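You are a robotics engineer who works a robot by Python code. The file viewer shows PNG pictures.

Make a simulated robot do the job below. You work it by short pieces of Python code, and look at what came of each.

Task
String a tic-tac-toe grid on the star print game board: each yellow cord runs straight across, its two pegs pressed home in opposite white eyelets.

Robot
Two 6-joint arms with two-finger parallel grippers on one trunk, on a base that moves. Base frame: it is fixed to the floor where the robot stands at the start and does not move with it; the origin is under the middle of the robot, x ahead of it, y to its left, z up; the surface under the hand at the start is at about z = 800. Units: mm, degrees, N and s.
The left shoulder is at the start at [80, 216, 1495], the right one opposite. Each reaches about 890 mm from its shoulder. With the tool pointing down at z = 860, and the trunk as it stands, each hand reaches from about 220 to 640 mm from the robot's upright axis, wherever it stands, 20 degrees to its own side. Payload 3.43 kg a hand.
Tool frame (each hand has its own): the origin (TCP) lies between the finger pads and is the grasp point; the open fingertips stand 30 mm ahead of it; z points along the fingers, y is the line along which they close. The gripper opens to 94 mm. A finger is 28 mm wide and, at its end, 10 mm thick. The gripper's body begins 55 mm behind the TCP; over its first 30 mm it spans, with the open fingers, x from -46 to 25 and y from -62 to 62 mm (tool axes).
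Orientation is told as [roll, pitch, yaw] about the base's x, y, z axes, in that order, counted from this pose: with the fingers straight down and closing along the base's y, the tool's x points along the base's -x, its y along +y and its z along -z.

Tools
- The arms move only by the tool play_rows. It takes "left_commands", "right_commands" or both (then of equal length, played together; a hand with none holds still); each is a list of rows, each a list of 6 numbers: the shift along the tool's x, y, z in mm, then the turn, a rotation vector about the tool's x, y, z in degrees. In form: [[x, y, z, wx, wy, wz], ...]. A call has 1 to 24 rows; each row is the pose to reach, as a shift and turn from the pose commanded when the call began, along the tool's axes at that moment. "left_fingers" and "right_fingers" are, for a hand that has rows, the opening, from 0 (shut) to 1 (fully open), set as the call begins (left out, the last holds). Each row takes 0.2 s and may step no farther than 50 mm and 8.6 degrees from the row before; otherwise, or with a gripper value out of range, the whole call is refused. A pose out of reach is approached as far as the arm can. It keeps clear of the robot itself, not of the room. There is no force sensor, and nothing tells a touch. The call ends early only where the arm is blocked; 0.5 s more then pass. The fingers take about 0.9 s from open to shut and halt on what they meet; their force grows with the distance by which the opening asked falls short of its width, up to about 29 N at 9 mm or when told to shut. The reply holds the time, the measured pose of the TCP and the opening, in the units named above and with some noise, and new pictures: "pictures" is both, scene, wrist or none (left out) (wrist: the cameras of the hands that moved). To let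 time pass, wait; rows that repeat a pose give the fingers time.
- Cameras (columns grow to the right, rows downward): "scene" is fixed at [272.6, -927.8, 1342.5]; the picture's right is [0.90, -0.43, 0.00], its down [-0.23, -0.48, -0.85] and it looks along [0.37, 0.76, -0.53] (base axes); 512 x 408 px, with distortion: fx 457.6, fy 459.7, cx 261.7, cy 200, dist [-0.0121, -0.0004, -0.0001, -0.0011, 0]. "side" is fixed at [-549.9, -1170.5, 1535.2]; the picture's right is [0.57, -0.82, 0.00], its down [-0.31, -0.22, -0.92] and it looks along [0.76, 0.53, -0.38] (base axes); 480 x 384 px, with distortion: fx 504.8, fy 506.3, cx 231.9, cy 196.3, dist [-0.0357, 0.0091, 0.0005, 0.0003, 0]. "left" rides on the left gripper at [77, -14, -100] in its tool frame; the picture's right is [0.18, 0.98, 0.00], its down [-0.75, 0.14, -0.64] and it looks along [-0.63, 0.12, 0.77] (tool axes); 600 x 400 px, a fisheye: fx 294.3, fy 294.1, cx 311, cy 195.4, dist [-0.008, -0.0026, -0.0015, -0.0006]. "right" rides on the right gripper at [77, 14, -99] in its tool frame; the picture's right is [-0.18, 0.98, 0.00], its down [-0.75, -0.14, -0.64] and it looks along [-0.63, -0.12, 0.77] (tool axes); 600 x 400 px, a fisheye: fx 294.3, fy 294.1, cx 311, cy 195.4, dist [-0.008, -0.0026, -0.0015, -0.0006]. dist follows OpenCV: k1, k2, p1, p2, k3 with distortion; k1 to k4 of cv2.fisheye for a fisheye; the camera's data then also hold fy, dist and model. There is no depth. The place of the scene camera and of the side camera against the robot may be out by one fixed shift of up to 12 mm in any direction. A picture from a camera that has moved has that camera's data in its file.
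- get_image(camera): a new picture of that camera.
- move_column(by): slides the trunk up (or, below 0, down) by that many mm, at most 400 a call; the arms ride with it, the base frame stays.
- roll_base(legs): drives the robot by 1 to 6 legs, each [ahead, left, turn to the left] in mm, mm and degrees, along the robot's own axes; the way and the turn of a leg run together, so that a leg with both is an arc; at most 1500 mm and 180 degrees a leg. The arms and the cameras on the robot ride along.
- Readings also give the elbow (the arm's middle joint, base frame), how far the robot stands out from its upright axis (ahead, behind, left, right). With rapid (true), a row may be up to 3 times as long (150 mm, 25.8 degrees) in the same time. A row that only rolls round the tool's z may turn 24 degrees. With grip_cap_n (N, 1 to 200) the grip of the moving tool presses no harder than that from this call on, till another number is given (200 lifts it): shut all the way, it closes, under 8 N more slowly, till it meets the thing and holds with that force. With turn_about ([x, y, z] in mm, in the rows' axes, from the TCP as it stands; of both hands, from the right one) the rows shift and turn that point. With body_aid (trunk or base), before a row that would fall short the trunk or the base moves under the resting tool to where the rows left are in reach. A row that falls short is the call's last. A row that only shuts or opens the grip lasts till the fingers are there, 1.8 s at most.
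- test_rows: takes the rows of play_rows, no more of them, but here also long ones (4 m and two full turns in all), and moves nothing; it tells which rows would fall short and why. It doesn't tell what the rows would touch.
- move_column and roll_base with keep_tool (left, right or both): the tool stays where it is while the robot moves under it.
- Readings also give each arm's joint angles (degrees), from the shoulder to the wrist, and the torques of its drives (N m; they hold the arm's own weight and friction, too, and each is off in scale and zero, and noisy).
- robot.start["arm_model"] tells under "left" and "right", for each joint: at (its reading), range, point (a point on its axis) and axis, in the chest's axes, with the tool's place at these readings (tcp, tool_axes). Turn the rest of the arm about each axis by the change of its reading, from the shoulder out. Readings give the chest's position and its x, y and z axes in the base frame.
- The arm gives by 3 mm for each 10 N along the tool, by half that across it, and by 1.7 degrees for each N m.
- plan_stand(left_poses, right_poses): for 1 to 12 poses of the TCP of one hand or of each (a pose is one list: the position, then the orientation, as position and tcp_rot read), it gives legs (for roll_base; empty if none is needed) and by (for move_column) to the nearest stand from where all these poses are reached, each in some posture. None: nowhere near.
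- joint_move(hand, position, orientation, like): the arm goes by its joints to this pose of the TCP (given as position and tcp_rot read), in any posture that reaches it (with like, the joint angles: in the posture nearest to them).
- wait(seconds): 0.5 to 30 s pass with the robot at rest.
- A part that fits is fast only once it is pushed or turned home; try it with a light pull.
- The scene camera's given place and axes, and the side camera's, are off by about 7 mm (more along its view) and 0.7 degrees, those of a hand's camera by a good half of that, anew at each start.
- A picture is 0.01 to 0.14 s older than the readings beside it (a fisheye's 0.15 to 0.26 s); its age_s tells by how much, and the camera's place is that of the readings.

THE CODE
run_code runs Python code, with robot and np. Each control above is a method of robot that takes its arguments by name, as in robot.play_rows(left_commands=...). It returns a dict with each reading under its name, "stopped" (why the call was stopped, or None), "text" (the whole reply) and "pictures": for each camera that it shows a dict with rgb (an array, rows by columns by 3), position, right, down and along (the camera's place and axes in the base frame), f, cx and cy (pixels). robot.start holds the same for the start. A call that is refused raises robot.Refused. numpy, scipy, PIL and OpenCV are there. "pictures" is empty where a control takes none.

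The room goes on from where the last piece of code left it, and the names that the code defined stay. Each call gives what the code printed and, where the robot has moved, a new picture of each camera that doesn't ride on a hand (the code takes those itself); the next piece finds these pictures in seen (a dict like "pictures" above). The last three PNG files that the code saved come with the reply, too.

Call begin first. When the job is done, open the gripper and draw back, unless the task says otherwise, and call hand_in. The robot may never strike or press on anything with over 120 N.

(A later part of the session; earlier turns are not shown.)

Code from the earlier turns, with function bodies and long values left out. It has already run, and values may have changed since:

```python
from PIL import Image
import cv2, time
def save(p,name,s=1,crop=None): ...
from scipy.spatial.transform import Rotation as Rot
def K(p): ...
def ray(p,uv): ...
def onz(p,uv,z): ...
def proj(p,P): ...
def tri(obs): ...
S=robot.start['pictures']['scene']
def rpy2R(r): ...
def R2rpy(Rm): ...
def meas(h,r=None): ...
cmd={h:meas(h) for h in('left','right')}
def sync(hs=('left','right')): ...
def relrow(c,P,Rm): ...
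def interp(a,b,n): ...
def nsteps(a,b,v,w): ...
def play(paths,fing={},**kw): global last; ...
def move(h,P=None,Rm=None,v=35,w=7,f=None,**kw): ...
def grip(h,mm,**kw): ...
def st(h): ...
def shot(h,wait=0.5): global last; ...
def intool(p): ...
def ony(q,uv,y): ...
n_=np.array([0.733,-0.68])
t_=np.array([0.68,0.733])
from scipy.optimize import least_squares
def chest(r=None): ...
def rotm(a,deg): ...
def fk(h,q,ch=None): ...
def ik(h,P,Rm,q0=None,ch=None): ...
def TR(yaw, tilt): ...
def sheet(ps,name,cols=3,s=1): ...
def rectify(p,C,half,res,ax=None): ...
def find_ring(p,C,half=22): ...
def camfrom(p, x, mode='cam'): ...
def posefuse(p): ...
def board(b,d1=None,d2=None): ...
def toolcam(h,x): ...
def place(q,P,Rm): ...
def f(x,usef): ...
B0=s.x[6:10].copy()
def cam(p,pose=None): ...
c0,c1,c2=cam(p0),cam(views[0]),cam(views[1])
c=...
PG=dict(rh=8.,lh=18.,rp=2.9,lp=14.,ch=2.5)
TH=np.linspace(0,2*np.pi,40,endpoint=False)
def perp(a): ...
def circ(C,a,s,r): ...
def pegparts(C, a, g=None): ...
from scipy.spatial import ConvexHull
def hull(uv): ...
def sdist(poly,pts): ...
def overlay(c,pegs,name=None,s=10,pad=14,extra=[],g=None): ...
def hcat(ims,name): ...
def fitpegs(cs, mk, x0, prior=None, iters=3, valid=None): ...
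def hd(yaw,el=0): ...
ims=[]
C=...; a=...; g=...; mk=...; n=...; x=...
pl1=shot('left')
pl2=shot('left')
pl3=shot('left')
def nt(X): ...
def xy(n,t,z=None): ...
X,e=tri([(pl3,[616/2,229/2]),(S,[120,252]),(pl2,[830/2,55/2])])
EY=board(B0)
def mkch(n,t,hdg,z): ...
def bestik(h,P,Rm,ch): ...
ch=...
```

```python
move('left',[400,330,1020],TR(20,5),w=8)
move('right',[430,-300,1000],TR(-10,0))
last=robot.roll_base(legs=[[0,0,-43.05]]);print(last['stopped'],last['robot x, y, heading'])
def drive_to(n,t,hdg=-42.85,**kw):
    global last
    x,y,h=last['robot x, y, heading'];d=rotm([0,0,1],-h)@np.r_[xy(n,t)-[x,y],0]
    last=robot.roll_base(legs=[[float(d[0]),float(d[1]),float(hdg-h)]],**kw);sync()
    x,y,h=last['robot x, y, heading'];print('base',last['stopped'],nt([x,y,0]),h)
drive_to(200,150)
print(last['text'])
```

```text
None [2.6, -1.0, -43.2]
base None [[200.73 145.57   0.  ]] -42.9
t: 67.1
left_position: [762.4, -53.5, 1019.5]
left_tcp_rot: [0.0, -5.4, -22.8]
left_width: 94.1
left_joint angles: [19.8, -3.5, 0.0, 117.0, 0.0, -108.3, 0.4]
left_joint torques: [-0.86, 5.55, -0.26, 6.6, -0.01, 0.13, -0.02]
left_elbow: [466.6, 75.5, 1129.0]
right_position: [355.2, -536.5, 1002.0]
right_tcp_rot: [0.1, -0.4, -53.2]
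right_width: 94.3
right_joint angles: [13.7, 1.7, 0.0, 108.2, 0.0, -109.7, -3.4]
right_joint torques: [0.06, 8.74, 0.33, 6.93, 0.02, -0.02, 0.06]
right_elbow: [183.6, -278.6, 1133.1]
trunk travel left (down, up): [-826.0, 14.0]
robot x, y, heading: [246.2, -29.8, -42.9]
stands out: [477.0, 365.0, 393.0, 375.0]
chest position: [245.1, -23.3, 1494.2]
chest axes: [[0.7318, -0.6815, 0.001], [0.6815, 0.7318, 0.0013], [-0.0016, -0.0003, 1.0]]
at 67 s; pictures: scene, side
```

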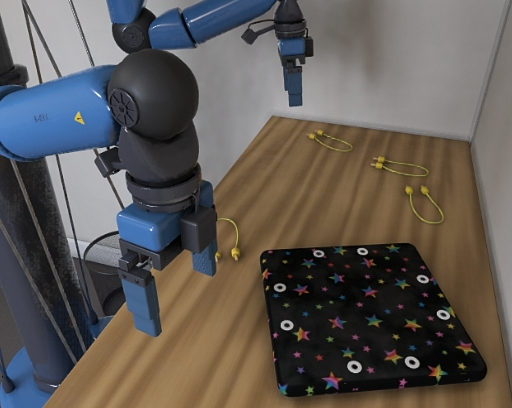

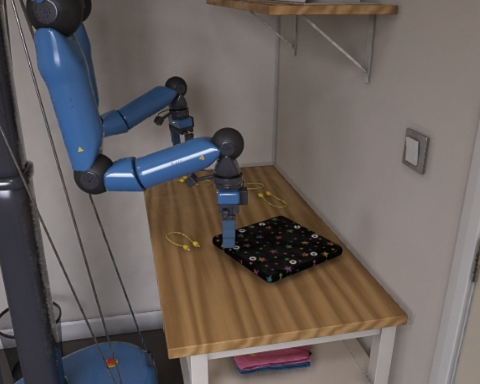

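```python
P=xy(400,560,1000);Rm=TR(-133,5);print(ik('left',P,Rm))
Rs=TR(-80,5)
print(robot.test_rows(left_commands=[[float(x) for x in relrow(cmd['left'],*q)] for q in interp(cmd['left'],(xy(420,640,1000),TR(-110,0)),6)])['text'])
move('left',xy(420,640,1000),TR(-110,0));st('left');pl4=shot('left');save(pl4,'a.png',2)
```

```text
(array([  59.8 ,  -16.38,    0.  ,  125.17,    2.71, -113.19, -148.87]), np.float64(0.004577328812564589))
every row is in reach
left [746.5 182.4 999.8] [  -0.2    0.  -110.2] err [ 3.44 -1.12 -0.2 ] [ 0.07  0.19 -0.2 ] w 94.1 q [  62.    -5.7    0.   115.8   -0.1 -110.3 -129.3] t 70.2
at 71 s; pictures: scene, side, a.png
```

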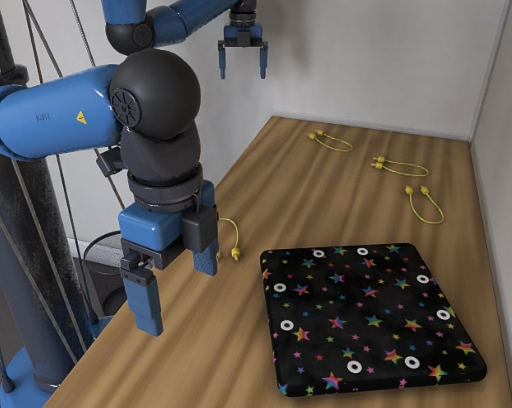

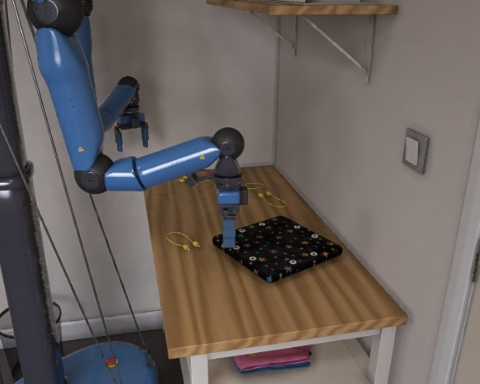

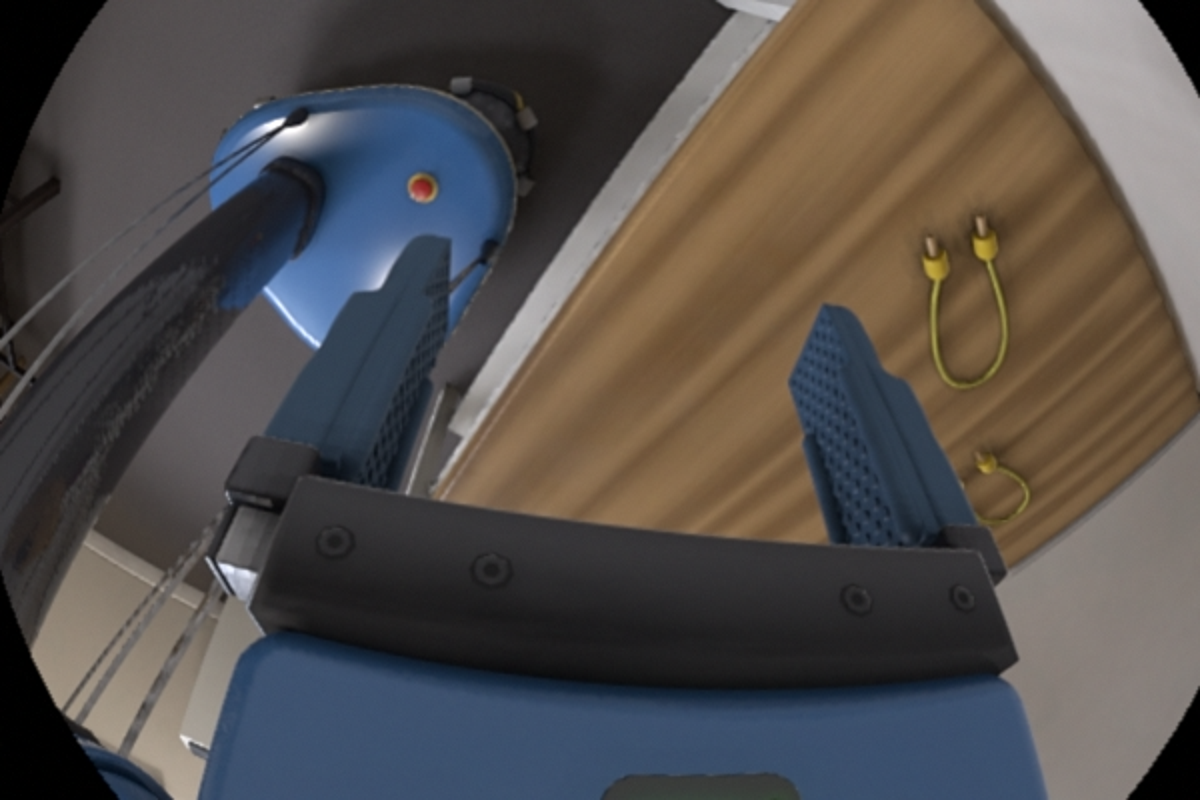

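```python
print(nt(onz(pl4,np.array([[516,190],[500,255],[460,320]])/2,150)),nt(onz(pl4,np.array([[738,12],[620,165],[470,385]])/2,150)))
drive_to(256,146)
last=robot.wait(seconds=2);sync();print(last['chest position'],last['robot x, y, heading'])
move('right',[560,-440,940],TR(-20,5));pa=shot('right');st('right')
def locate(ps,b0,verbose=True):
    ob=[]
    for p in ps:
        c=cam(p)
        for k,E in enumerate(board(b0)):
            o=find_ring(c,E)
            if o: ob.append((c,k,o[0]))
    def f(x): E=board(x);return np.concatenate([proj(c,E[k])[0]-uv for c,k,uv in ob]+[[(x[2]-B0[2])*.5,(x[3]-b0[3])*.1]])
    s=least_squares(f,b0)
    if verbose: print('board',s.x,'rings',[k for _,k,_ in ob],'rms',np.sqrt(np.mean(s.fun**2)).round(2))
    return s.x
B=locate([pa],B0)
save(pa,'a.png',2)
```

```text
[[418.5  316.02 150.  ]
 [453.45 189.2  150.  ]
 [448.9   19.09 150.  ]] [[ 547.82  769.65  150.  ]
 [ 543.77  448.05  150.  ]
 [ 534.86 -122.21  150.  ]]
base None [[252.64 148.72   0.  ]] -43.0
[287.5, -61.6, 1494.4] [286.1, -62.5, -43.0]
right [ 560.6 -438.8  940.5] [ -0.1  -5.  -20.5] err [0.6 1.2 0.5] [-0.09  0.03 -0.51] w 94.3 q [-18.2   3.4   0.   95.    0.3 -93.5  -4.4] t 76.8
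board [ 642.45 -512.92  828.83  -20.39] rings [0, 1, 2, 4, 5, 6] rms 0.08
at 77 s; pictures: scene, side, a.png
```

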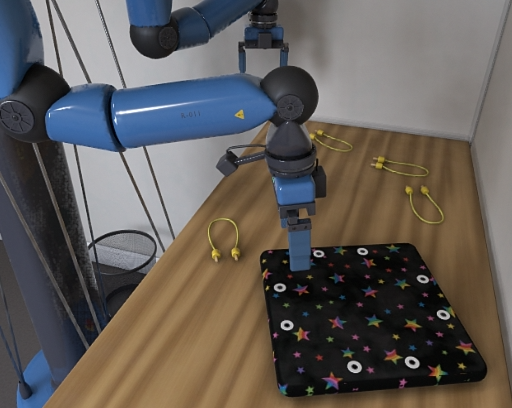

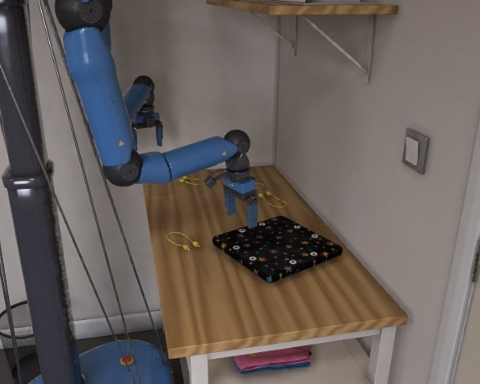

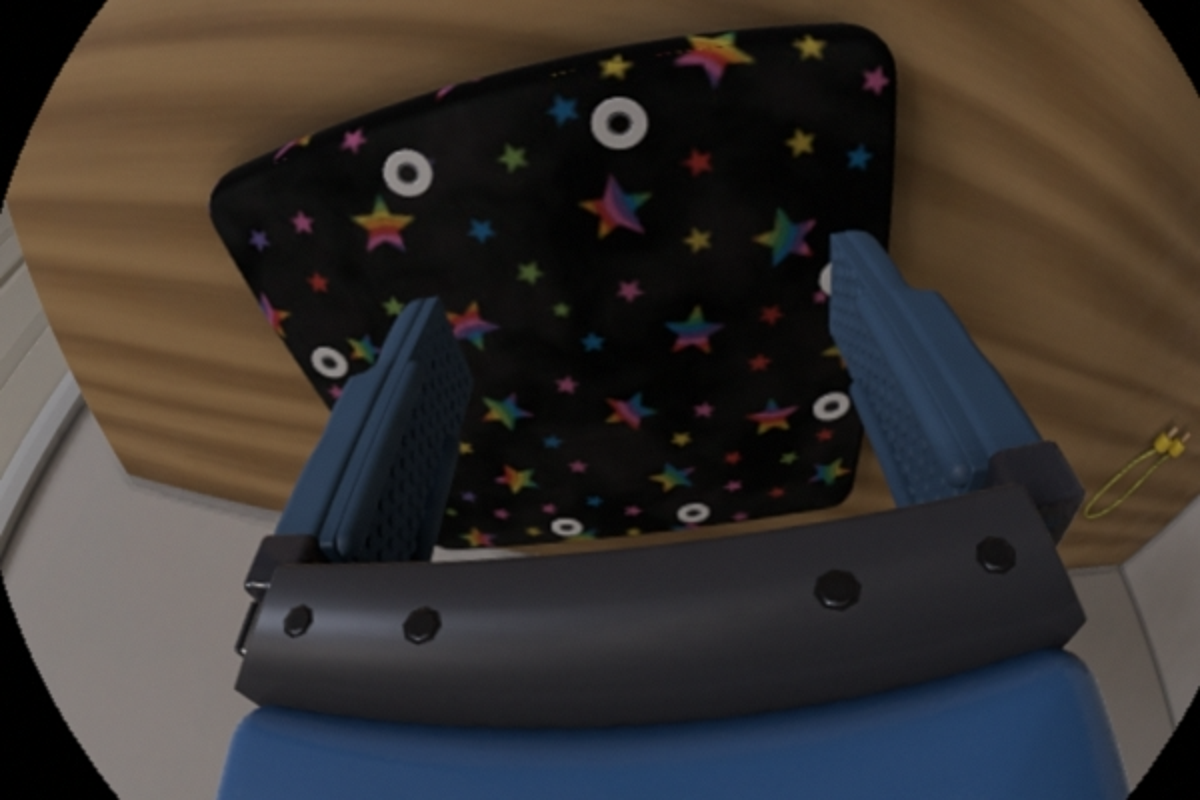

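```python
import inspect
PG=dict(rh=7.5,lh=15.5,rp=2.4,lp=13.,ch=2.)
ZT=800.3
def boxpts(x,y,z,n=4):
    g=np.meshgrid(np.linspace(*x,n),np.linspace(*y,n),np.linspace(*z,n));return np.stack([a.ravel() for a in g],1)
_s=np.random.RandomState(0).randn(80,3);_s/=np.linalg.norm(_s,axis=1,keepdims=True)
def grippts(h,w):
    y=w/2+1.25;sg=1 if h=='right' else -1
    d={'fing':np.vstack([boxpts((-14,14),(s*y,s*(y+10)),(8,30)) for s in(1,-1)]+[boxpts((-14,14),(s*y,s*(y+18)),(-55,8)) for s in(1,-1)]),
       'body':np.vstack([boxpts((-46,25),(-62,62),(-85,-55),6),boxpts((-50,35),(-62,62),(-135,-85),6)]),
       'cam':_s*26+[86,16*sg,-110],'wrist':np.vstack([_s*58+[0,0,-205],_s*46+[0,0,-150]])}
    return d
def clear(X):
    Q=nt(X);d=np.where(Q[:,0]>440,X[:,2]-ZT,999.)
    l=(X-B[:3])@rotm([0,0,1],B[3]);o=np.maximum(np.abs(l[:,:2])-142,0)
    db=np.hypot(np.linalg.norm(o,axis=1),np.maximum(l[:,2]+1,0))+np.where((o.max(1)==0)&(l[:,2]<-1),l[:,2]+1,0)
    return np.minimum.reduce([d,db,1030-Q[:,0],820-Q[:,1]])
def check(h,path,w=30,q0=None,ch=None,pr=True):
    q=np.array(last[h+'_joint angles'] if q0 is None else q0);G=grippts(h,w);mn={k:999 for k in G};mn['elbow']=999;worst=0;qs=[q]
    for P,Rm in path:
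        q,e=ik(h,P,Rm,q,ch);worst=max(worst,e);qs.append(q)
        for k,X in G.items(): mn[k]=min(mn[k],clear(X@Rm.T+P).min())
        mn['elbow']=min(mn['elbow'],clear(fk(h,q,ch)[2][2][None])[0]-65)
    qs=np.array(qs)
    if pr: print('ik err %.1f'%worst,'maxstep %.0f'%np.abs(np.diff(qs,axis=0)).max(),'end',qs[-1].round(),'|q5|max',np.abs(qs[:,5]).max().round(),{k:round(float(v),1) for k,v in mn.items()})
    return worst,mn,qs
def route(h,*poses,v=35,w=7,start=None):
    out=[];a=start or cmd[h]
    for b in poses:
        b=(np.array(b[0],float),b[1]);out+=interp(a,b,nsteps(a,b,v,w));a=b
    return out
def go(h,*poses,v=35,w=7,f=None,mincl=0.3,**kw):
    path=route(h,*poses,v=v,w=w);e,mn,qs=check(h,path,w=last[h+'_width'] if f is None else f,pr=True)
    if e>1.5 or min(mn.values())<mincl or np.abs(np.diff(qs,axis=0)).max()>30: raise RuntimeError('path not ok')
    ok=play({h:path},{h:None if f is None else f/94.},**kw)
    if not ok: raise RuntimeError('stopped')
def pickpose(C,yaw,eps=27,a1=10.5,clr=1.):
    Rm=TR(yaw+180,-(90-eps));e=np.radians(eps);at=np.array([np.sin(e),0,np.cos(e)])
    Ct=np.array([-14+(7.5-clr)/np.cos(e),0,30])+at*(PG['lh']-a1)
    return (np.array(C)-Rm@Ct,Rm),Ct,at
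C1=np.array([519.5,-304.6,807.8]);G1,Ct,at=pickpose(C1,-106);print(G1,Ct,G1[1]@at)
hov=(G1[0]+[0,0,25],G1[1])
path=route('right',([560,-330,940],TR(50,-25)),(G1[0]+[0,0,70],G1[1]),hov,G1);check('right',path,24)
```

```text
(array([ 527.41, -277.03,  827.39]), array([[-0.13, -0.96, -0.25],
       [-0.44,  0.28, -0.86],
       [ 0.89,  0.  , -0.45]])) [-4.43  0.   34.46] [-0.28 -0.96 -0.  ]
ik err 17.9 maxstep 22 end [-67.  30.   0.  12. -43. -90. -31.] |q5|max 110.0 {'fing': 1.0, 'body': 11.1, 'cam': 128.5, 'wrist': 50.6, 'elbow': 348.1}
at 77 s; pictures: none, as the robot has not moved
```

```python
def chz(dz): c,C=chest();return (c+[0,0,dz],C)
def inspose(E,yaw,Ct,at,lift):
    # tool pose that holds the peg upright with its shoulder lift mm above the eyelet
    Rm=TR(yaw,np.degrees(np.arctan2(at[0],at[2])))
    return (np.array(E)+[0,0,lift]-Rm@Ct,Rm)
EY=board(B)
print(inspose(EY[4],-20,Ct,at,0)[1]@at)
for dz in(-50,-70,-100):
    print(dz)
    path=route('right',([560,-350,900],TR(40,-25)),(G1[0]+[0,0,60],G1[1]),hov,G1,start=(cmd['right'][0]+[0,0,dz],cmd['right'][1]));_,_,qs=check('right',path,24,ch=chz(dz))
    path=route('right',(G1[0]+[0,0,60],G1[1]),([570,-350,950],TR(40,-25)),([620,-420,1000],TR(10,15)),inspose(EY[4],-10,Ct,at,60),inspose(EY[4],-10,Ct,at,4),start=G1);check('right',path,14,q0=qs[-1],ch=chz(dz))
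```

```text
[-0.  0. -1.]
-50
ik err 3.9 maxstep 12 end [ -67.   21.    0.   37.  -44. -104.  -42.] |q5|max 115.0 {'fing': 1.0, 'body': 11.1, 'cam': 128.5, 'wrist': 50.6, 'elbow': 304.8}
ik err 21.5 maxstep 14 end [ -8.  33.   0.  43.  14. -52. -31.] |q5|max 115.0 {'fing': 0.6, 'body': 41.1, 'cam': 67.3, 'wrist': 80.6, 'elbow': 235.7}
-70
ik err 16.3 maxstep 10 end [ -67.   18.    0.   47.  -46. -109.  -47.] |q5|max 115.0 {'fing': 1.0, 'body': 11.1, 'cam': 128.5, 'wrist': 50.6, 'elbow': 291.3}
ik err 34.2 maxstep 11 end [ -8.  31.   0.  50.  13. -57. -30.] |q5|max 115.0 {'fing': 0.6, 'body': 41.1, 'cam': 67.3, 'wrist': 80.6, 'elbow': 213.5}
-100
ik err 32.1 maxstep 10 end [ -67.   14.    0.   58.  -48. -114.  -53.] |q5|max 115.0 {'fing': -12.9, 'body': 11.1, 'cam': 111.2, 'wrist': 50.6, 'elbow': 273.5}
ik err 52.3 maxstep 9 end [ -8.  29.   0.  58.  12. -63. -28.] |q5|max 115.0 {'fing': 0.6, 'body': 41.1, 'cam': 67.3, 'wrist': 80.6, 'elbow': 184.3}
at 77 s; pictures: none, as the robot has not moved
```

```python
drive_to(255,218)
def column(by,**kw):
    global last
    last=robot.move_column(by=by,**kw)
    if last['stopped']: print('STOPPED',last['stopped'])
    last=robot.wait(seconds=1.5);sync();print('chest',last['chest position'])
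column(-40)
def jroute(h,b,q0=None,start=None,ch=None,seed=None,v=35,w=7):
    # joint-space path to pose b
    a=start or cmd[h];qa,ea=ik(h,*a,q0,ch)
    qb,e=ik(h,np.array(b[0],float),b[1],qa if seed is None else seed,ch)
    if e>1: print('goal not reached by ik',e,qb)
    fine=[fk(h,qa+(qb-qa)*t,ch)[:2] for t in np.linspace(0,1,201)]
    out=[];prev=a
    for i in range(1,201):
        if i==200: break
        if nsteps(prev,fine[i+1],v,w)>1: out.append(fine[i]);prev=fine[i]
    out+=interp(prev,(np.array(b[0],float),b[1]),nsteps(prev,(np.array(b[0],float),b[1]),v,w))
    return out
def run(h,path,f=None,mincl=0.3,**kw):
    e,mn,qs=check(h,path,w=last[h+'_width'] if f is None else f)
    if e>1.5 or min(mn.values())<mincl or np.abs(np.diff(qs,axis=0)).max()>30: raise RuntimeError('path not ok')
    if not play({h:path},{h:None if f is None else f/94.},**kw): raise RuntimeError('stopped')
def up(G,dz): return (G[0]+np.array([0,0,dz]),G[1])
st('right')
path=jroute('right',up(G1,60),seed=[-55,15,0,50,-50,-100,-50])+route('right',hov,start=up(G1,60));_,_,qs=check('right',path,24)
check('right',route('right',G1,start=hov),24,q0=qs[-1])
```

```text
base None [[254.4  222.23   0.  ]] -42.6
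chest [338.7, -11.2, 1455.3]
right [ 611.  -388.6  902. ] [ -0.2  -5.  -19.6] err [0. 0. 0.] [0. 0. 0.] w 94.3 q [-18.2   3.4   0.   94.9   0.3 -93.3  -4.9] t 81.1
ik err 0.0 maxstep 10 end [ -63.    5.    0.   63.  -49. -109.  -52.] |q5|max 114.0 {'fing': 8.2, 'body': 36.1, 'cam': 146.6, 'wrist': 75.6, 'elbow': 313.8}
ik err 0.0 maxstep 9 end [ -63.    8.    0.   55.  -48. -105.  -47.] |q5|max 109.0 {'fing': 1.0, 'body': 11.1, 'cam': 128.5, 'wrist': 50.6, 'elbow': 316.4}
at 81 s; pictures: scene, side
```

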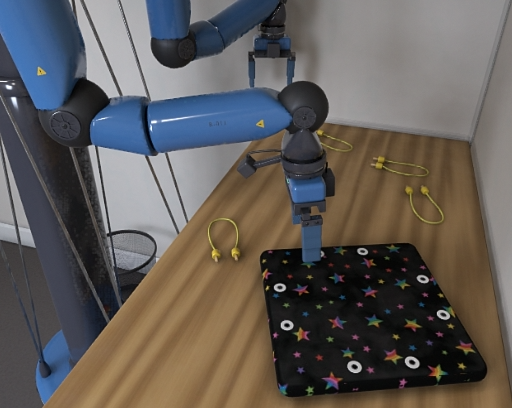

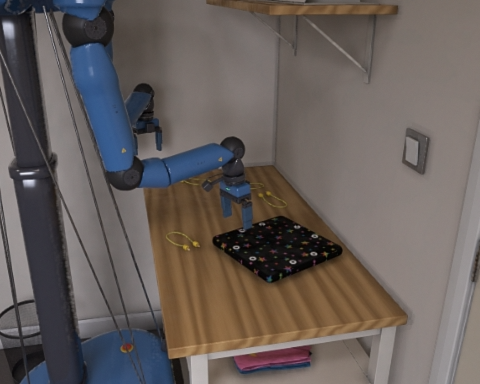

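```python
via=(np.array([560,-300,930.]),TR(20,-10))
path=route('right',up(cmd['right'],30),via)+jroute('right',up(G1,60),start=via,seed=[-55,15,0,50,-50,-100,-50])+route('right',hov,start=up(G1,60))
run('right',path,f=24,mincl=20);p=shot('right');st('right');print(last['chest position'])
save(p,'a.png',2);overlay(cam(p),[(C1,hd(-106))],'b.png',pad=25)
```

```text
ik err 0.0 maxstep 10 end [ -63.    5.    0.   63.  -49. -109.  -52.] |q5|max 114.0 {'fing': 26.0, 'body': 36.1, 'cam': 153.5, 'wrist': 75.6, 'elbow': 312.3}
right [ 528.5 -285.1  883.6] [-5.  51.5 58.9] err [ 1.09 -8.07 31.21] [  9.46  -7.08 -10.83] w 24.4 q [ -56.8    1.6    0.    79.8  -41.7 -113.2  -53. ] t 85.2
[338.6, -11.2, 1455.3]
at 85 s; pictures: scene, side, a.png, b.png
```

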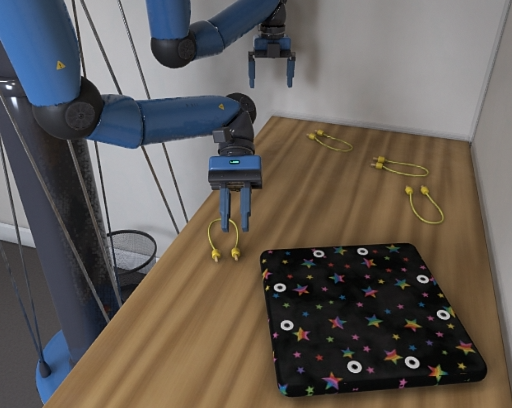

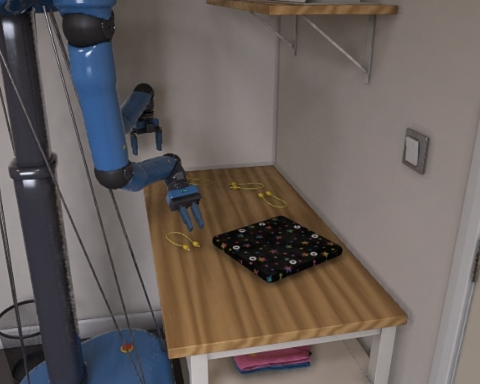

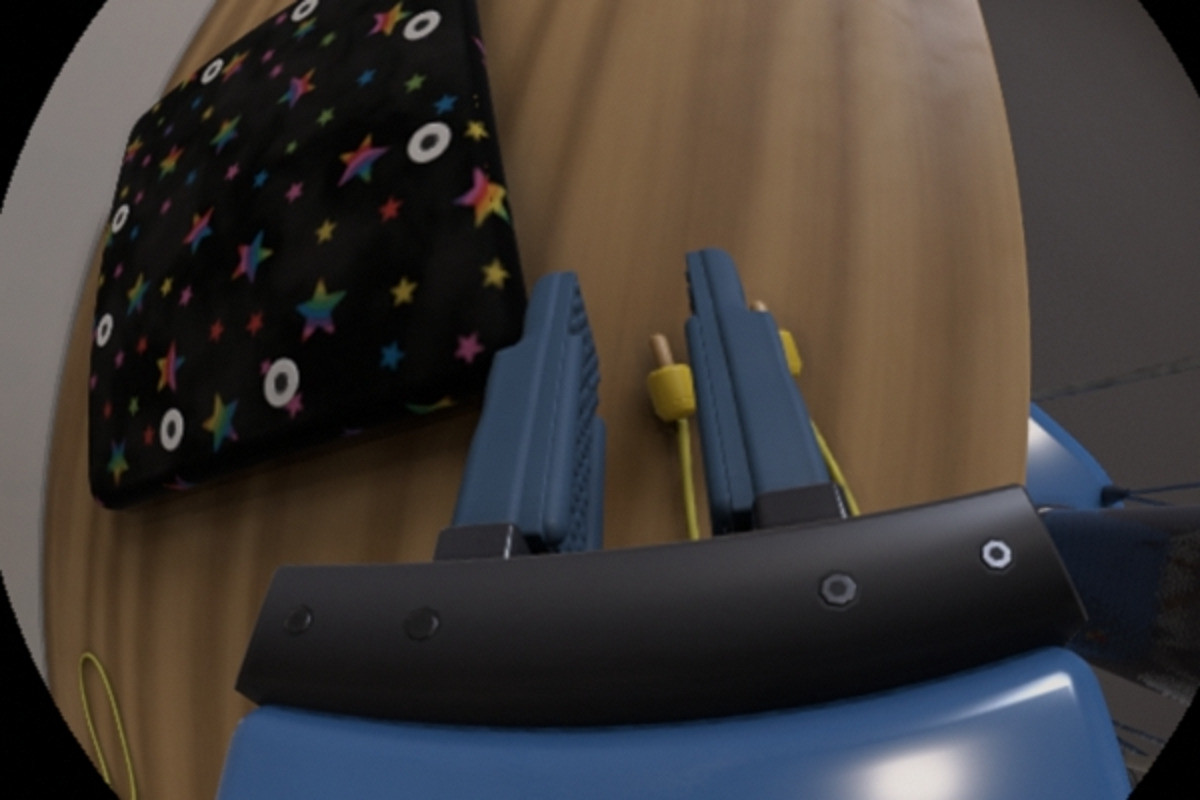

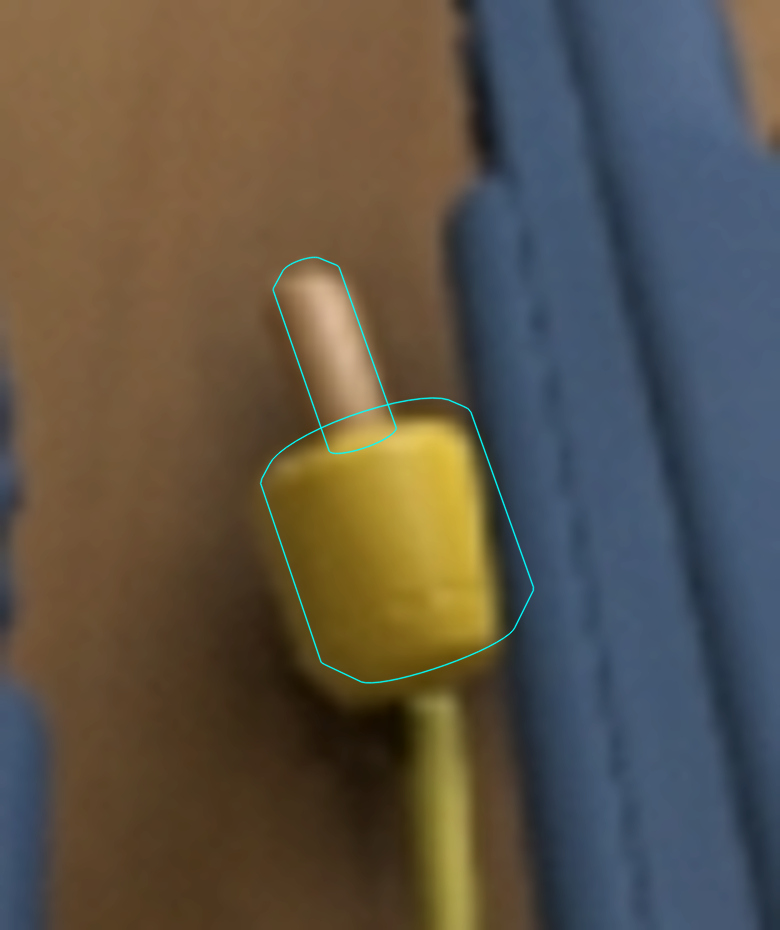

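```python
import copy
AM=copy.deepcopy(robot.start['arm_model'])
for h in AM:
    AM[h]['range'][5]=[-112,112];AM[h]['range'][6]=[-169,169];AM[h]['range'][4]=[-160,160];AM[h]['range'][3]=[18,144]
def play(paths,fing={},tol=9,**kw):
    global last
    n=max(len(p) for p in paths.values())
    paths={h:list(p)+[p[-1]]*(n-len(p)) for h,p in paths.items()}
    for i in range(0,n,24):
        a={}
        for h,p in paths.items():
            a[h+'_commands']=[[float(x) for x in relrow(cmd[h],*q)] for q in p[i:i+24]]
            if h in fing and fing[h] is not None: a[h+'_fingers']=float(fing[h])
        last=robot.play_rows(**a,**kw)
        for h,p in paths.items(): cmd[h]=p[i:i+24][-1]
        extra=[l for l in last['text'].split('\n') if not l.startswith(('t:','left_','right_','trunk travel','robot x','stands out','chest ','right joints allow','left joints allow'))]
        if extra: print('NOTE',extra)
        bad=[h for h in paths if np.linalg.norm(meas(h)[0]-cmd[h][0])>tol or np.degrees(Rot.from_matrix(meas(h)[1].T@cmd[h][1]).magnitude())>3.5]
        if last['stopped'] or bad:
            print('STOPPED',last['stopped'],bad,last['text']); sync(paths.keys()); return False
    return True
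sync(['right'])
run('right',route('right',(hov[0]+[0,0,12],TR(66,-56)),hov,v=15,w=4),mincl=20);p=shot('right');st('right')
def fitpegs(cs,mk,x0,prior=None,iters=3,valid=None,rg0=4,dbg=None):
    x=np.array(x0,float)
    for it in range(iters):
        C,a,g=mk(x);ed=[]
        for ci,c in enumerate(cs):
            im=c['rgb'].astype(np.float32);Hs=[hull(proj(c,X)) for X in pegparts(C,a,g)]
            Y=im[...,1]-im[...,2]-.3*im[...,0]; Lm=im[...,0];blue=(im[...,2]>im[...,0]+4).astype(np.float32)
            for k,P in enumerate(Hs):
                Pc=np.vstack([P,P[:1]]);d=np.r_[0,np.cumsum(np.linalg.norm(np.diff(Pc,axis=0),axis=1))]
                ss=np.arange(0,d[-1],1.);Q=np.c_[np.interp(ss,d,Pc[:,0]),np.interp(ss,d,Pc[:,1])]
                T=np.roll(Q,-1,0)-np.roll(Q,1,0);N=np.c_[T[:,1],-T[:,0]];N/=np.linalg.norm(N,axis=1,keepdims=True)
                ok=sdist(Hs[1-k],Q)>(1.5 if k==1 else 1.0)
                if k==0: ok&=np.linalg.norm(Q-proj(c,C-a*(g['lh']+1))[0],axis=1)>6
                if valid is not None: ok&=valid(ci,Q)
                rg=rg0 if it==0 else 2.5;t=np.arange(-rg-1,rg+1.01,.25)
                for qq,nn in zip(Q[ok],N[ok]):
                    uv=(qq+t[:,None]*nn).astype(np.float32)
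                    pr=cv2.remap(Y if k==0 else Lm,uv[None,:,0],uv[None,:,1],cv2.INTER_CUBIC)[0]
                    gr=pr[:-8]-pr[8:];j=gr.argmax()
                    if gr[j]>(8 if k==0 else 14) and 0<j<len(gr)-1: ed.append((ci,k,*(qq+t[j+4]*nn)))
        ed=np.array(ed)
        def f(x):
            C,a,g=mk(x);r=[]
            for ci,c in enumerate(cs):
                for k,X in enumerate(pegparts(C,a,g)):
                    m=(ed[:,0]==ci)&(ed[:,1]==k)
                    if m.any(): r.append(sdist(hull(proj(c,X)),ed[m,2:]))
            if prior: r.append(prior(x))
            return np.concatenate(r)
        s=least_squares(lambda d:f(x+d-1),np.ones(len(x)),loss='soft_l1',f_scale=.4,diff_step=1e-3);x=x+s.x-1
    return x,np.sqrt(np.mean(s.fun**2)),len(ed)
c=cam(p)
mk=lambda x:(x[:3],hd(x[3]),dict(rh=x[4],lh=x[5],rp=x[6],lp=x[7],ch=x[8]))
x,e,n=fitpegs([c0,c1,c2,c],mk,np.r_[C1,-106,7.5,15.5,2.4,13,2]);print(x,e,n)
C,a,g=mk(x);hcat([overlay(cc,[(C,a)],g=g,pad=8) for cc in(c0,c1,c2,c)],'b.png');save(p,'a.png',2)
```

```text
ik err 2.4 maxstep 5 end [ -63.    5.    0.   63.  -49. -109.  -52.] |q5|max 113.0 {'fing': 26.0, 'body': 36.1, 'cam': 153.5, 'wrist': 75.6, 'elbow': 321.1}
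Traceback (most recent call last):
  File "code21", line 24, in <module>
    run('right',route('right',(hov[0]+[0,0,12],TR(66,-56)),hov,v=15,w=4),mincl=20);p=shot('right');st('right')
    ~~~^^^^^^^^^^^^^^^^^^^^^^^^^^^^^^^^^^^^^^^^^^^^^^^^^^^^^^^^^^^^^^^^^^^^^^^^^^^
  File "code19", line 23, in run
    if e>1.5 or min(mn.values())<mincl or np.abs(np.diff(qs,axis=0)).max()>30: raise RuntimeError('path not ok')
                                                                               ^^^^^^^^^^^^^^^^^^^^^^^^^^^^^^^^^
RuntimeError: path not ok
at 85 s; pictures: none, as the robot has not moved
```

```python
move('right',cmd['right'][0]+[0,0,-20],v=10)
run('right',route('right',hov,v=15,w=4),mincl=20);p=shot('right');st('right')
def fitpegs(cs,mk,x0,prior=None,iters=3,valid=None,rg0=4,dbg=None):
    x=np.array(x0,float)
    for it in range(iters):
        C,a,g=mk(x);ed=[]
        for ci,c in enumerate(cs):
            im=c['rgb'].astype(np.float32);Hs=[hull(proj(c,X)) for X in pegparts(C,a,g)]
            Y=im[...,1]-im[...,2]-.3*im[...,0]; Lm=im[...,0]
            for k,P in enumerate(Hs):
                Pc=np.vstack([P,P[:1]]);d=np.r_[0,np.cumsum(np.linalg.norm(np.diff(Pc,axis=0),axis=1))]
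                ss=np.arange(0,d[-1],1.);Q=np.c_[np.interp(ss,d,Pc[:,0]),np.interp(ss,d,Pc[:,1])]
                T=np.roll(Q,-1,0)-np.roll(Q,1,0);N=np.c_[T[:,1],-T[:,0]];N/=np.linalg.norm(N,axis=1,keepdims=True)
                ok=sdist(Hs[1-k],Q)>(1.5 if k==1 else 1.0)
                if k==0: ok&=np.linalg.norm(Q-proj(c,C-a*(g['lh']+1))[0],axis=1)>6
                if valid is not None: ok&=valid(ci,Q)
                rg=rg0 if it==0 else 2.5;t=np.arange(-rg-1,rg+1.01,.25)
                for qq,nn in zip(Q[ok],N[ok]):
                    uv=(qq+t[:,None]*nn).astype(np.float32)
                    pr=cv2.remap(Y if k==0 else Lm,uv[None,:,0],uv[None,:,1],cv2.INTER_CUBIC)[0]
                    gr=pr[:-8]-pr[8:];j=gr.argmax()
                    if gr[j]>(8 if k==0 else 14) and 0<j<len(gr)-1: ed.append((ci,k,*(qq+t[j+4]*nn)))
        ed=np.array(ed)
        def f(x):
            C,a,g=mk(x);r=[]
            for ci,c in enumerate(cs):
                for k,X in enumerate(pegparts(C,a,g)):
                    m=(ed[:,0]==ci)&(ed[:,1]==k)
                    if m.any(): r.append(sdist(hull(proj(c,X)),ed[m,2:]))
            if prior: r.append(prior(x))
            return np.concatenate(r)
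        s=least_squares(lambda d:f(x+d-1),np.ones(len(x)),loss='soft_l1',f_scale=.4,diff_step=1e-3);x=x+s.x-1
    return x,np.sqrt(np.mean(s.fun**2)),len(ed)
c=cam(p)
mk=lambda x:(x[:3],hd(x[3]),dict(rh=x[4],lh=x[5],rp=x[6],lp=x[7],ch=x[8]))
x,e,n=fitpegs([c0,c1,c2,c],mk,np.r_[C1,-106,7.5,15.5,2.4,13,2]);print(x,e,n)
C,a,g=mk(x);hcat([overlay(cc,[(C,a)],g=g,pad=8) for cc in(c0,c1,c2,c)],'b.png');save(p,'a.png',2)
```

```text
ik err 0.0 maxstep 3 end [ -63.    5.    0.   63.  -49. -109.  -52.] |q5|max 110.0 {'fing': 26.0, 'body': 36.1, 'cam': 153.5, 'wrist': 75.6, 'elbow': 321.7}
NOTE ["right hand out of reach, approached as far as the arm can: row 1 (row 1: the arm would meet the robot's body; short by 3.0 mm and 3.0 degrees)"]
STOPPED None ['right'] t: 86.3
left_position: [836.9, 196.1, 960.8]
left_tcp_rot: [-0.2, -0.1, -110.0]
left_width: 94.1
left_joint angles: [62.1, -5.7, 0.0, 115.6, -0.1, -110.0, -129.3]
left_joint torques: [-0.81, 5.22, -0.08, 6.44, -0.05, -0.03, 0.0]
left_elbow: [542.9, 91.7, 1092.5]
right_position: [527.6, -283.0, 863.3]
right_tcp_rot: [-5.0, 51.6, 58.8]
right_width: 24.4
right_joint angles: [-56.8, 2.6, 0.0, 75.0, -40.7, -110.3, -50.3]
right_joint torques: [-0.11, 7.9, 0.1, 5.89, -0.93, -0.64, 0.02]
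right_elbow: [302.0, -211.8, 1095.7]
right hand out of reach, approached as far as the arm can: row 1 (row 1: the arm would meet the robot's body; short by 3.0 mm and 3.0 degrees)
right joints allow a turn about the tool's z of: [220.0, -120.0]
trunk travel left (down, up): [-786.0, 54.0]
robot x, y, heading: [337.7, -10.2, -42.6]
stands out: [361.0, 379.0, 584.0, 359.0]
chest position: [338.4, -11.3, 1455.3]
chest axes: [[0.7344, -0.6787, 0.0], [0.6787, 0.7344, 0.0], [0.0, 0.0, 1.0]]
Traceback (most recent call last):
  File "code22", line 3, in <module>
    run('right',route('right',hov,v=15,w=4),mincl=20);p=shot('right');st('right')
    ~~~^^^^^^^^^^^^^^^^^^^^^^^^^^^^^^^^^^^^^^^^^^^^^^
  File "code19", line 24, in run
    if not play({h:path},{h:None if f is None else f/94.},**kw): raise RuntimeError('stopped')
                                                                 ^^^^^^^^^^^^^^^^^^^^^^^^^^^^^
RuntimeError: stopped
at 86 s; pictures: scene, side
```

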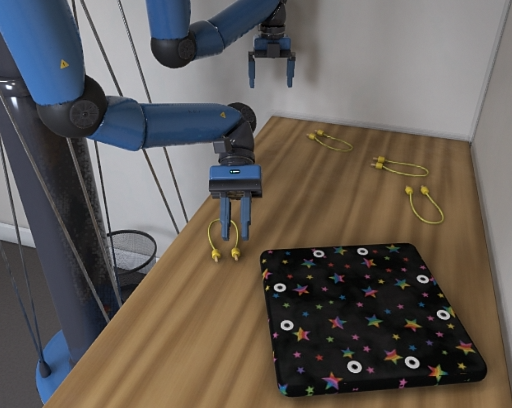

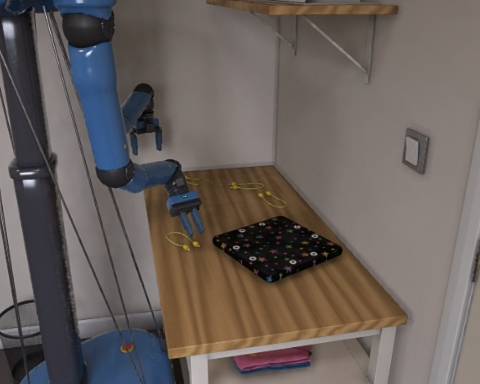

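```python
def test(h,path):
    for i in range(0,1):
        if len(path)>24: path=[path[int(round(j))] for j in np.linspace(0,len(path)-1,24)]
        return robot.test_rows(**{h+'_commands':[[float(x) for x in relrow(cmd[h],*q)] for q in path]})['text']
print(test('right',[hov,G1]))
for d in([0,-30,0],[30,-30,0],[0,0,-30],[50,-50,0],[0,-60,0]):
    g=(G1[0]+d,G1[1]);print(d,ik('right',*g)[0].round(),test('right',[g]))
```

```text
right hand would fall short: row 1, 2 (row 1: the arm would meet the robot's body; short by 12.0 mm and 16.0 degrees; no clear posture reaches the last pose from here; it does with the base 0.0 mm ahead and 100.0 to the left; it does with the tool turned by [12.0, 2.0, -9.0] degrees about the base axes; with body_aid the robot looks for a place from which the rows are in reach)
[0, -30, 0] [ -59.    6.    0.   57.  -51. -102.  -51.] right hand would fall short: row 1 (row 1: the arm would meet the robot's body; short by 40.0 mm and 15.0 degrees; the last pose is in reach with the trunk moved by -100.0 mm; with body_aid the robot looks for a place from which the rows are in reach)
[30, -30, 0] [ -57.   12.    0.   49.  -51. -100.  -50.] right hand would fall short: row 1 (row 1: the arm would meet the robot's body; short by 45.0 mm and 14.0 degrees; no clear posture reaches the last pose from here; it does with the base 71.0 mm ahead and 71.0 to the left; it does with the tool turned by [14.0, -4.0, 0.0] degrees about the base axes; with body_aid the robot looks for a place from which the rows are in reach)
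[0, 0, -30] [-63.  13.   0.  40. -46. -99. -41.] right hand would fall short: row 1 (row 1: the arm would meet the robot's body; short by 66.0 mm and 16.0 degrees; no clear posture reaches the last pose from here; it does with the base 0.0 mm ahead and 100.0 to the left; it does with the tool turned by [29.0, -8.0, 0.0] degrees about the base axes; with body_aid the robot looks for a place from which the rows are in reach)
[50, -50, 0] [-54.  15.   0.  44. -53. -96. -50.] every row is in reach
[0, -60, 0] [-54.   5.   0.  58. -54. -99. -54.] every row is in reach
at 86 s; pictures: scene, side
```

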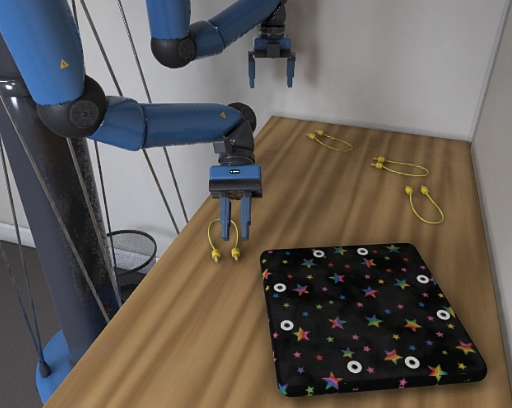

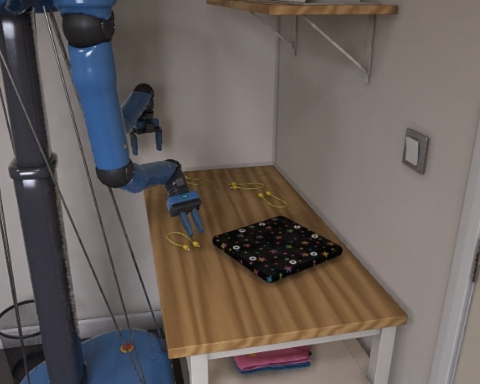

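```python
for h in AM: AM[h]['range'][0]=[-54,105]
def rf(x,y,z):
    c,C=chest();return np.r_[(c+C@[x,y,0])[:2],z]
def hdg(): return last['robot x, y, heading'][2]
sync(['left'])
run('left',route('left',(rf(420,330,1010),TR(hdg()+15,15))),mincl=50);st('left')
ch=mkch(215,222,-25,1455)
print(check('right',[hov,G1],24,ch=ch)[0])
for k,yaw in[(4,-10),(5,-10),(0,0),(1,0)]: print(k,ik('right',*inspose(EY[k],yaw,Ct,at,4),[0,30,0,50,0,-70,0],ch))
move('right',cmd['right'][0]+[0,-10,15])
drive_to(215,222,-25,keep_tool='right');last=robot.wait(seconds=1.5);sync();st('right')
```

```text
ik err 0.0 maxstep 11 end [  19.   -5.    0.  123.    1. -103.   -4.] |q5|max 111.0 {'fing': 74.9, 'body': 57.8, 'cam': 26.7, 'wrist': 60.6, 'elbow': 314.6}
Traceback (most recent call last):
  File "code24", line 7, in <module>
    run('left',route('left',(rf(420,330,1010),TR(hdg()+15,15))),mincl=50);st('left')
    ~~~^^^^^^^^^^^^^^^^^^^^^^^^^^^^^^^^^^^^^^^^^^^^^^^^^^^^^^^^^^^^^^^^^^
  File "code19", line 23, in run
    if e>1.5 or min(mn.values())<mincl or np.abs(np.diff(qs,axis=0)).max()>30: raise RuntimeError('path not ok')
                                                                               ^^^^^^^^^^^^^^^^^^^^^^^^^^^^^^^^^
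RuntimeError: path not ok
at 86 s; pictures: none, as the robot has not moved
```

```python
run('left',route('left',(cmd['left'][0]-xy(-20,60,0),cmd['left'][1]),(rf(420,310,1010),TR(hdg()+15,15))),mincl=25);st('left')
ch=mkch(215,222,-25,1455)
print(check('right',[hov,G1],24,ch=ch)[0])
for k,yaw in[(4,-10),(5,-10),(0,0),(1,0)]: print(k,ik('right',*inspose(EY[k],yaw,Ct,at,4),[0,30,0,50,0,-70,0],ch))
move('right',cmd['right'][0]+[0,-10,15])
drive_to(215,222,-25,keep_tool='right');last=robot.wait(seconds=1.5);sync();st('right');print(nt(meas('left')[0]))
```

```text
ik err 0.0 maxstep 10 end [  16.   -5.    0.  124.    0. -103.   -0.] |q5|max 110.0 {'fing': 98.4, 'body': 80.4, 'cam': 38.4, 'wrist': 79.8, 'elbow': 316.7}
left [ 858.   -69.2 1009.4] [  0.1 -15.1 -27.2] err [ 0.75 -0.51 -0.6 ] [ 0.04 -0.13  0.43] w 94.1 q [  15.6   -5.6    0.   123.5    0.  -102.8   -0.2] t 89.6
ik err 0.0 maxstep 11 end [ -46.    0.    0.   64.  -48. -106.  -48.] |q5|max 110.0 {'fing': 1.0, 'body': 11.1, 'cam': 128.5, 'wrist': 50.6, 'elbow': 311.4}
5.303300850490352e-06
4 (array([ 21.62,  26.01,   0.  ,  52.09,  18.77, -57.31, -43.91]), np.float64(5.30330076186498e-06))
5 (array([ 12.76,  19.62,   0.  ,  62.12,  14.39, -58.31, -32.8 ]), np.float64(5.303300783585307e-06))
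0 (array([ 32.37, -14.22,   0.  , 101.74,  23.49, -73.57, -61.32]), np.float64(5.303300828509001e-06))
1 (array([ 43.99,  -5.7 ,   0.  ,  93.92,  25.57, -79.04, -71.88]), np.float64(5.303300779618834e-06))
base None [[215.35 216.55   0.  ]] -25.2
right [ 527.2 -294.   879.8] [-5.  51.7 58.8] err [0. 0. 0.] [0. 0. 0.] w 24.4 q [ -38.2   -4.4    0.    85.5  -42.3 -112.4  -53.8] t 94.8
[[ 522.49  637.73 1008.7 ]]
at 95 s; pictures: scene, side
```

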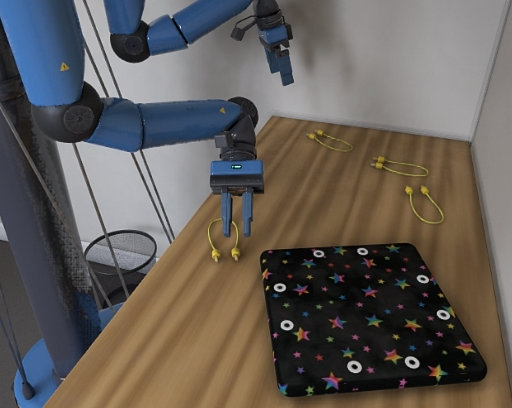

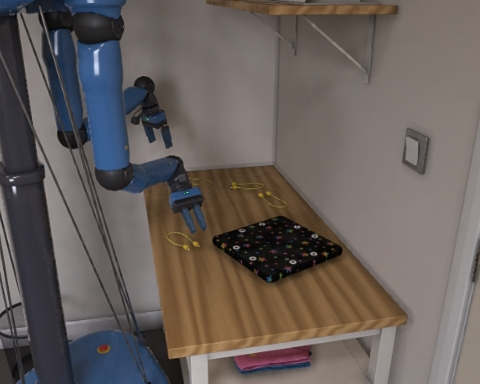

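```python
move('right',cmd['right'][0]+[0,8,-18],v=10)
run('right',route('right',hov,v=15,w=4),mincl=20);p=shot('right');st('right')
def fitpegs(cs,mk,x0,prior=None,iters=3,valid=None,rg0=4,dbg=None):
    x=np.array(x0,float)
    for it in range(iters):
        C,a,g=mk(x);ed=[]
        for ci,c in enumerate(cs):
            im=c['rgb'].astype(np.float32);Hs=[hull(proj(c,X)) for X in pegparts(C,a,g)]
            Y=im[...,1]-im[...,2]-.3*im[...,0]; Lm=im[...,0]
            for k,P in enumerate(Hs):
                Pc=np.vstack([P,P[:1]]);d=np.r_[0,np.cumsum(np.linalg.norm(np.diff(Pc,axis=0),axis=1))]
                ss=np.arange(0,d[-1],1.);Q=np.c_[np.interp(ss,d,Pc[:,0]),np.interp(ss,d,Pc[:,1])]
                T=np.roll(Q,-1,0)-np.roll(Q,1,0);N=np.c_[T[:,1],-T[:,0]];N/=np.linalg.norm(N,axis=1,keepdims=True)
                ok=sdist(Hs[1-k],Q)>(1.5 if k==1 else 1.0)
                if k==0: ok&=np.linalg.norm(Q-proj(c,C-a*(g['lh']+1))[0],axis=1)>6
                if valid is not None: ok&=valid(ci,Q)
                rg=rg0 if it==0 else 2.5;t=np.arange(-rg-1,rg+1.01,.25)
                for qq,nn in zip(Q[ok],N[ok]):
                    uv=(qq+t[:,None]*nn).astype(np.float32)
                    pr=cv2.remap(Y if k==0 else Lm,uv[None,:,0],uv[None,:,1],cv2.INTER_CUBIC)[0]
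                    gr=pr[:-8]-pr[8:];j=gr.argmax()
                    if gr[j]>(8 if k==0 else 14) and 0<j<len(gr)-1: ed.append((ci,k,*(qq+t[j+4]*nn)))
        ed=np.array(ed)
        def f(x):
            C,a,g=mk(x);r=[]
            for ci,c in enumerate(cs):
                for k,X in enumerate(pegparts(C,a,g)):
                    m=(ed[:,0]==ci)&(ed[:,1]==k)
                    if m.any(): r.append(sdist(hull(proj(c,X)),ed[m,2:]))
            if prior: r.append(prior(x))
            return np.concatenate(r)
        s=least_squares(lambda d:f(x+d-1),np.ones(len(x)),loss='soft_l1',f_scale=.4,diff_step=1e-3);x=x+s.x-1
    return x,np.sqrt(np.mean(s.fun**2)),len(ed)
c=cam(p)
mk=lambda x:(x[:3],hd(x[3]),dict(rh=x[4],lh=x[5],rp=x[6],lp=x[7],ch=x[8]))
x,e,n=fitpegs([c0,c1,c2,c],mk,np.r_[C1,-106,7.5,15.5,2.4,13,2]);print(x,e,n)
C,a,g=mk(x);hcat([overlay(cc,[(C,a)],g=g,pad=8) for cc in(c0,c1,c2,c)],'b.png');save(p,'a.png',2)
```

```text
ik err 0.0 maxstep 3 end [ -47.   -1.    0.   70.  -49. -110.  -52.] |q5|max 111.0 {'fing': 26.0, 'body': 36.1, 'cam': 153.5, 'wrist': 75.6, 'elbow': 316.6}
right [ 528.3 -279.3  853. ] [ 0.1 63.1 74. ] err [ 0.89 -2.27  0.61] [-0.08  0.07 -0.09] w 24.4 q [ -47.1   -0.7    0.    69.8  -48.6 -110.5  -51.9] t 97.4
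[ 519.98 -304.37  807.73 -109.46    6.89   15.75    2.1    12.66    3.19] 0.9733965397342635 369
at 97 s; pictures: scene, side, b.png, a.png
```

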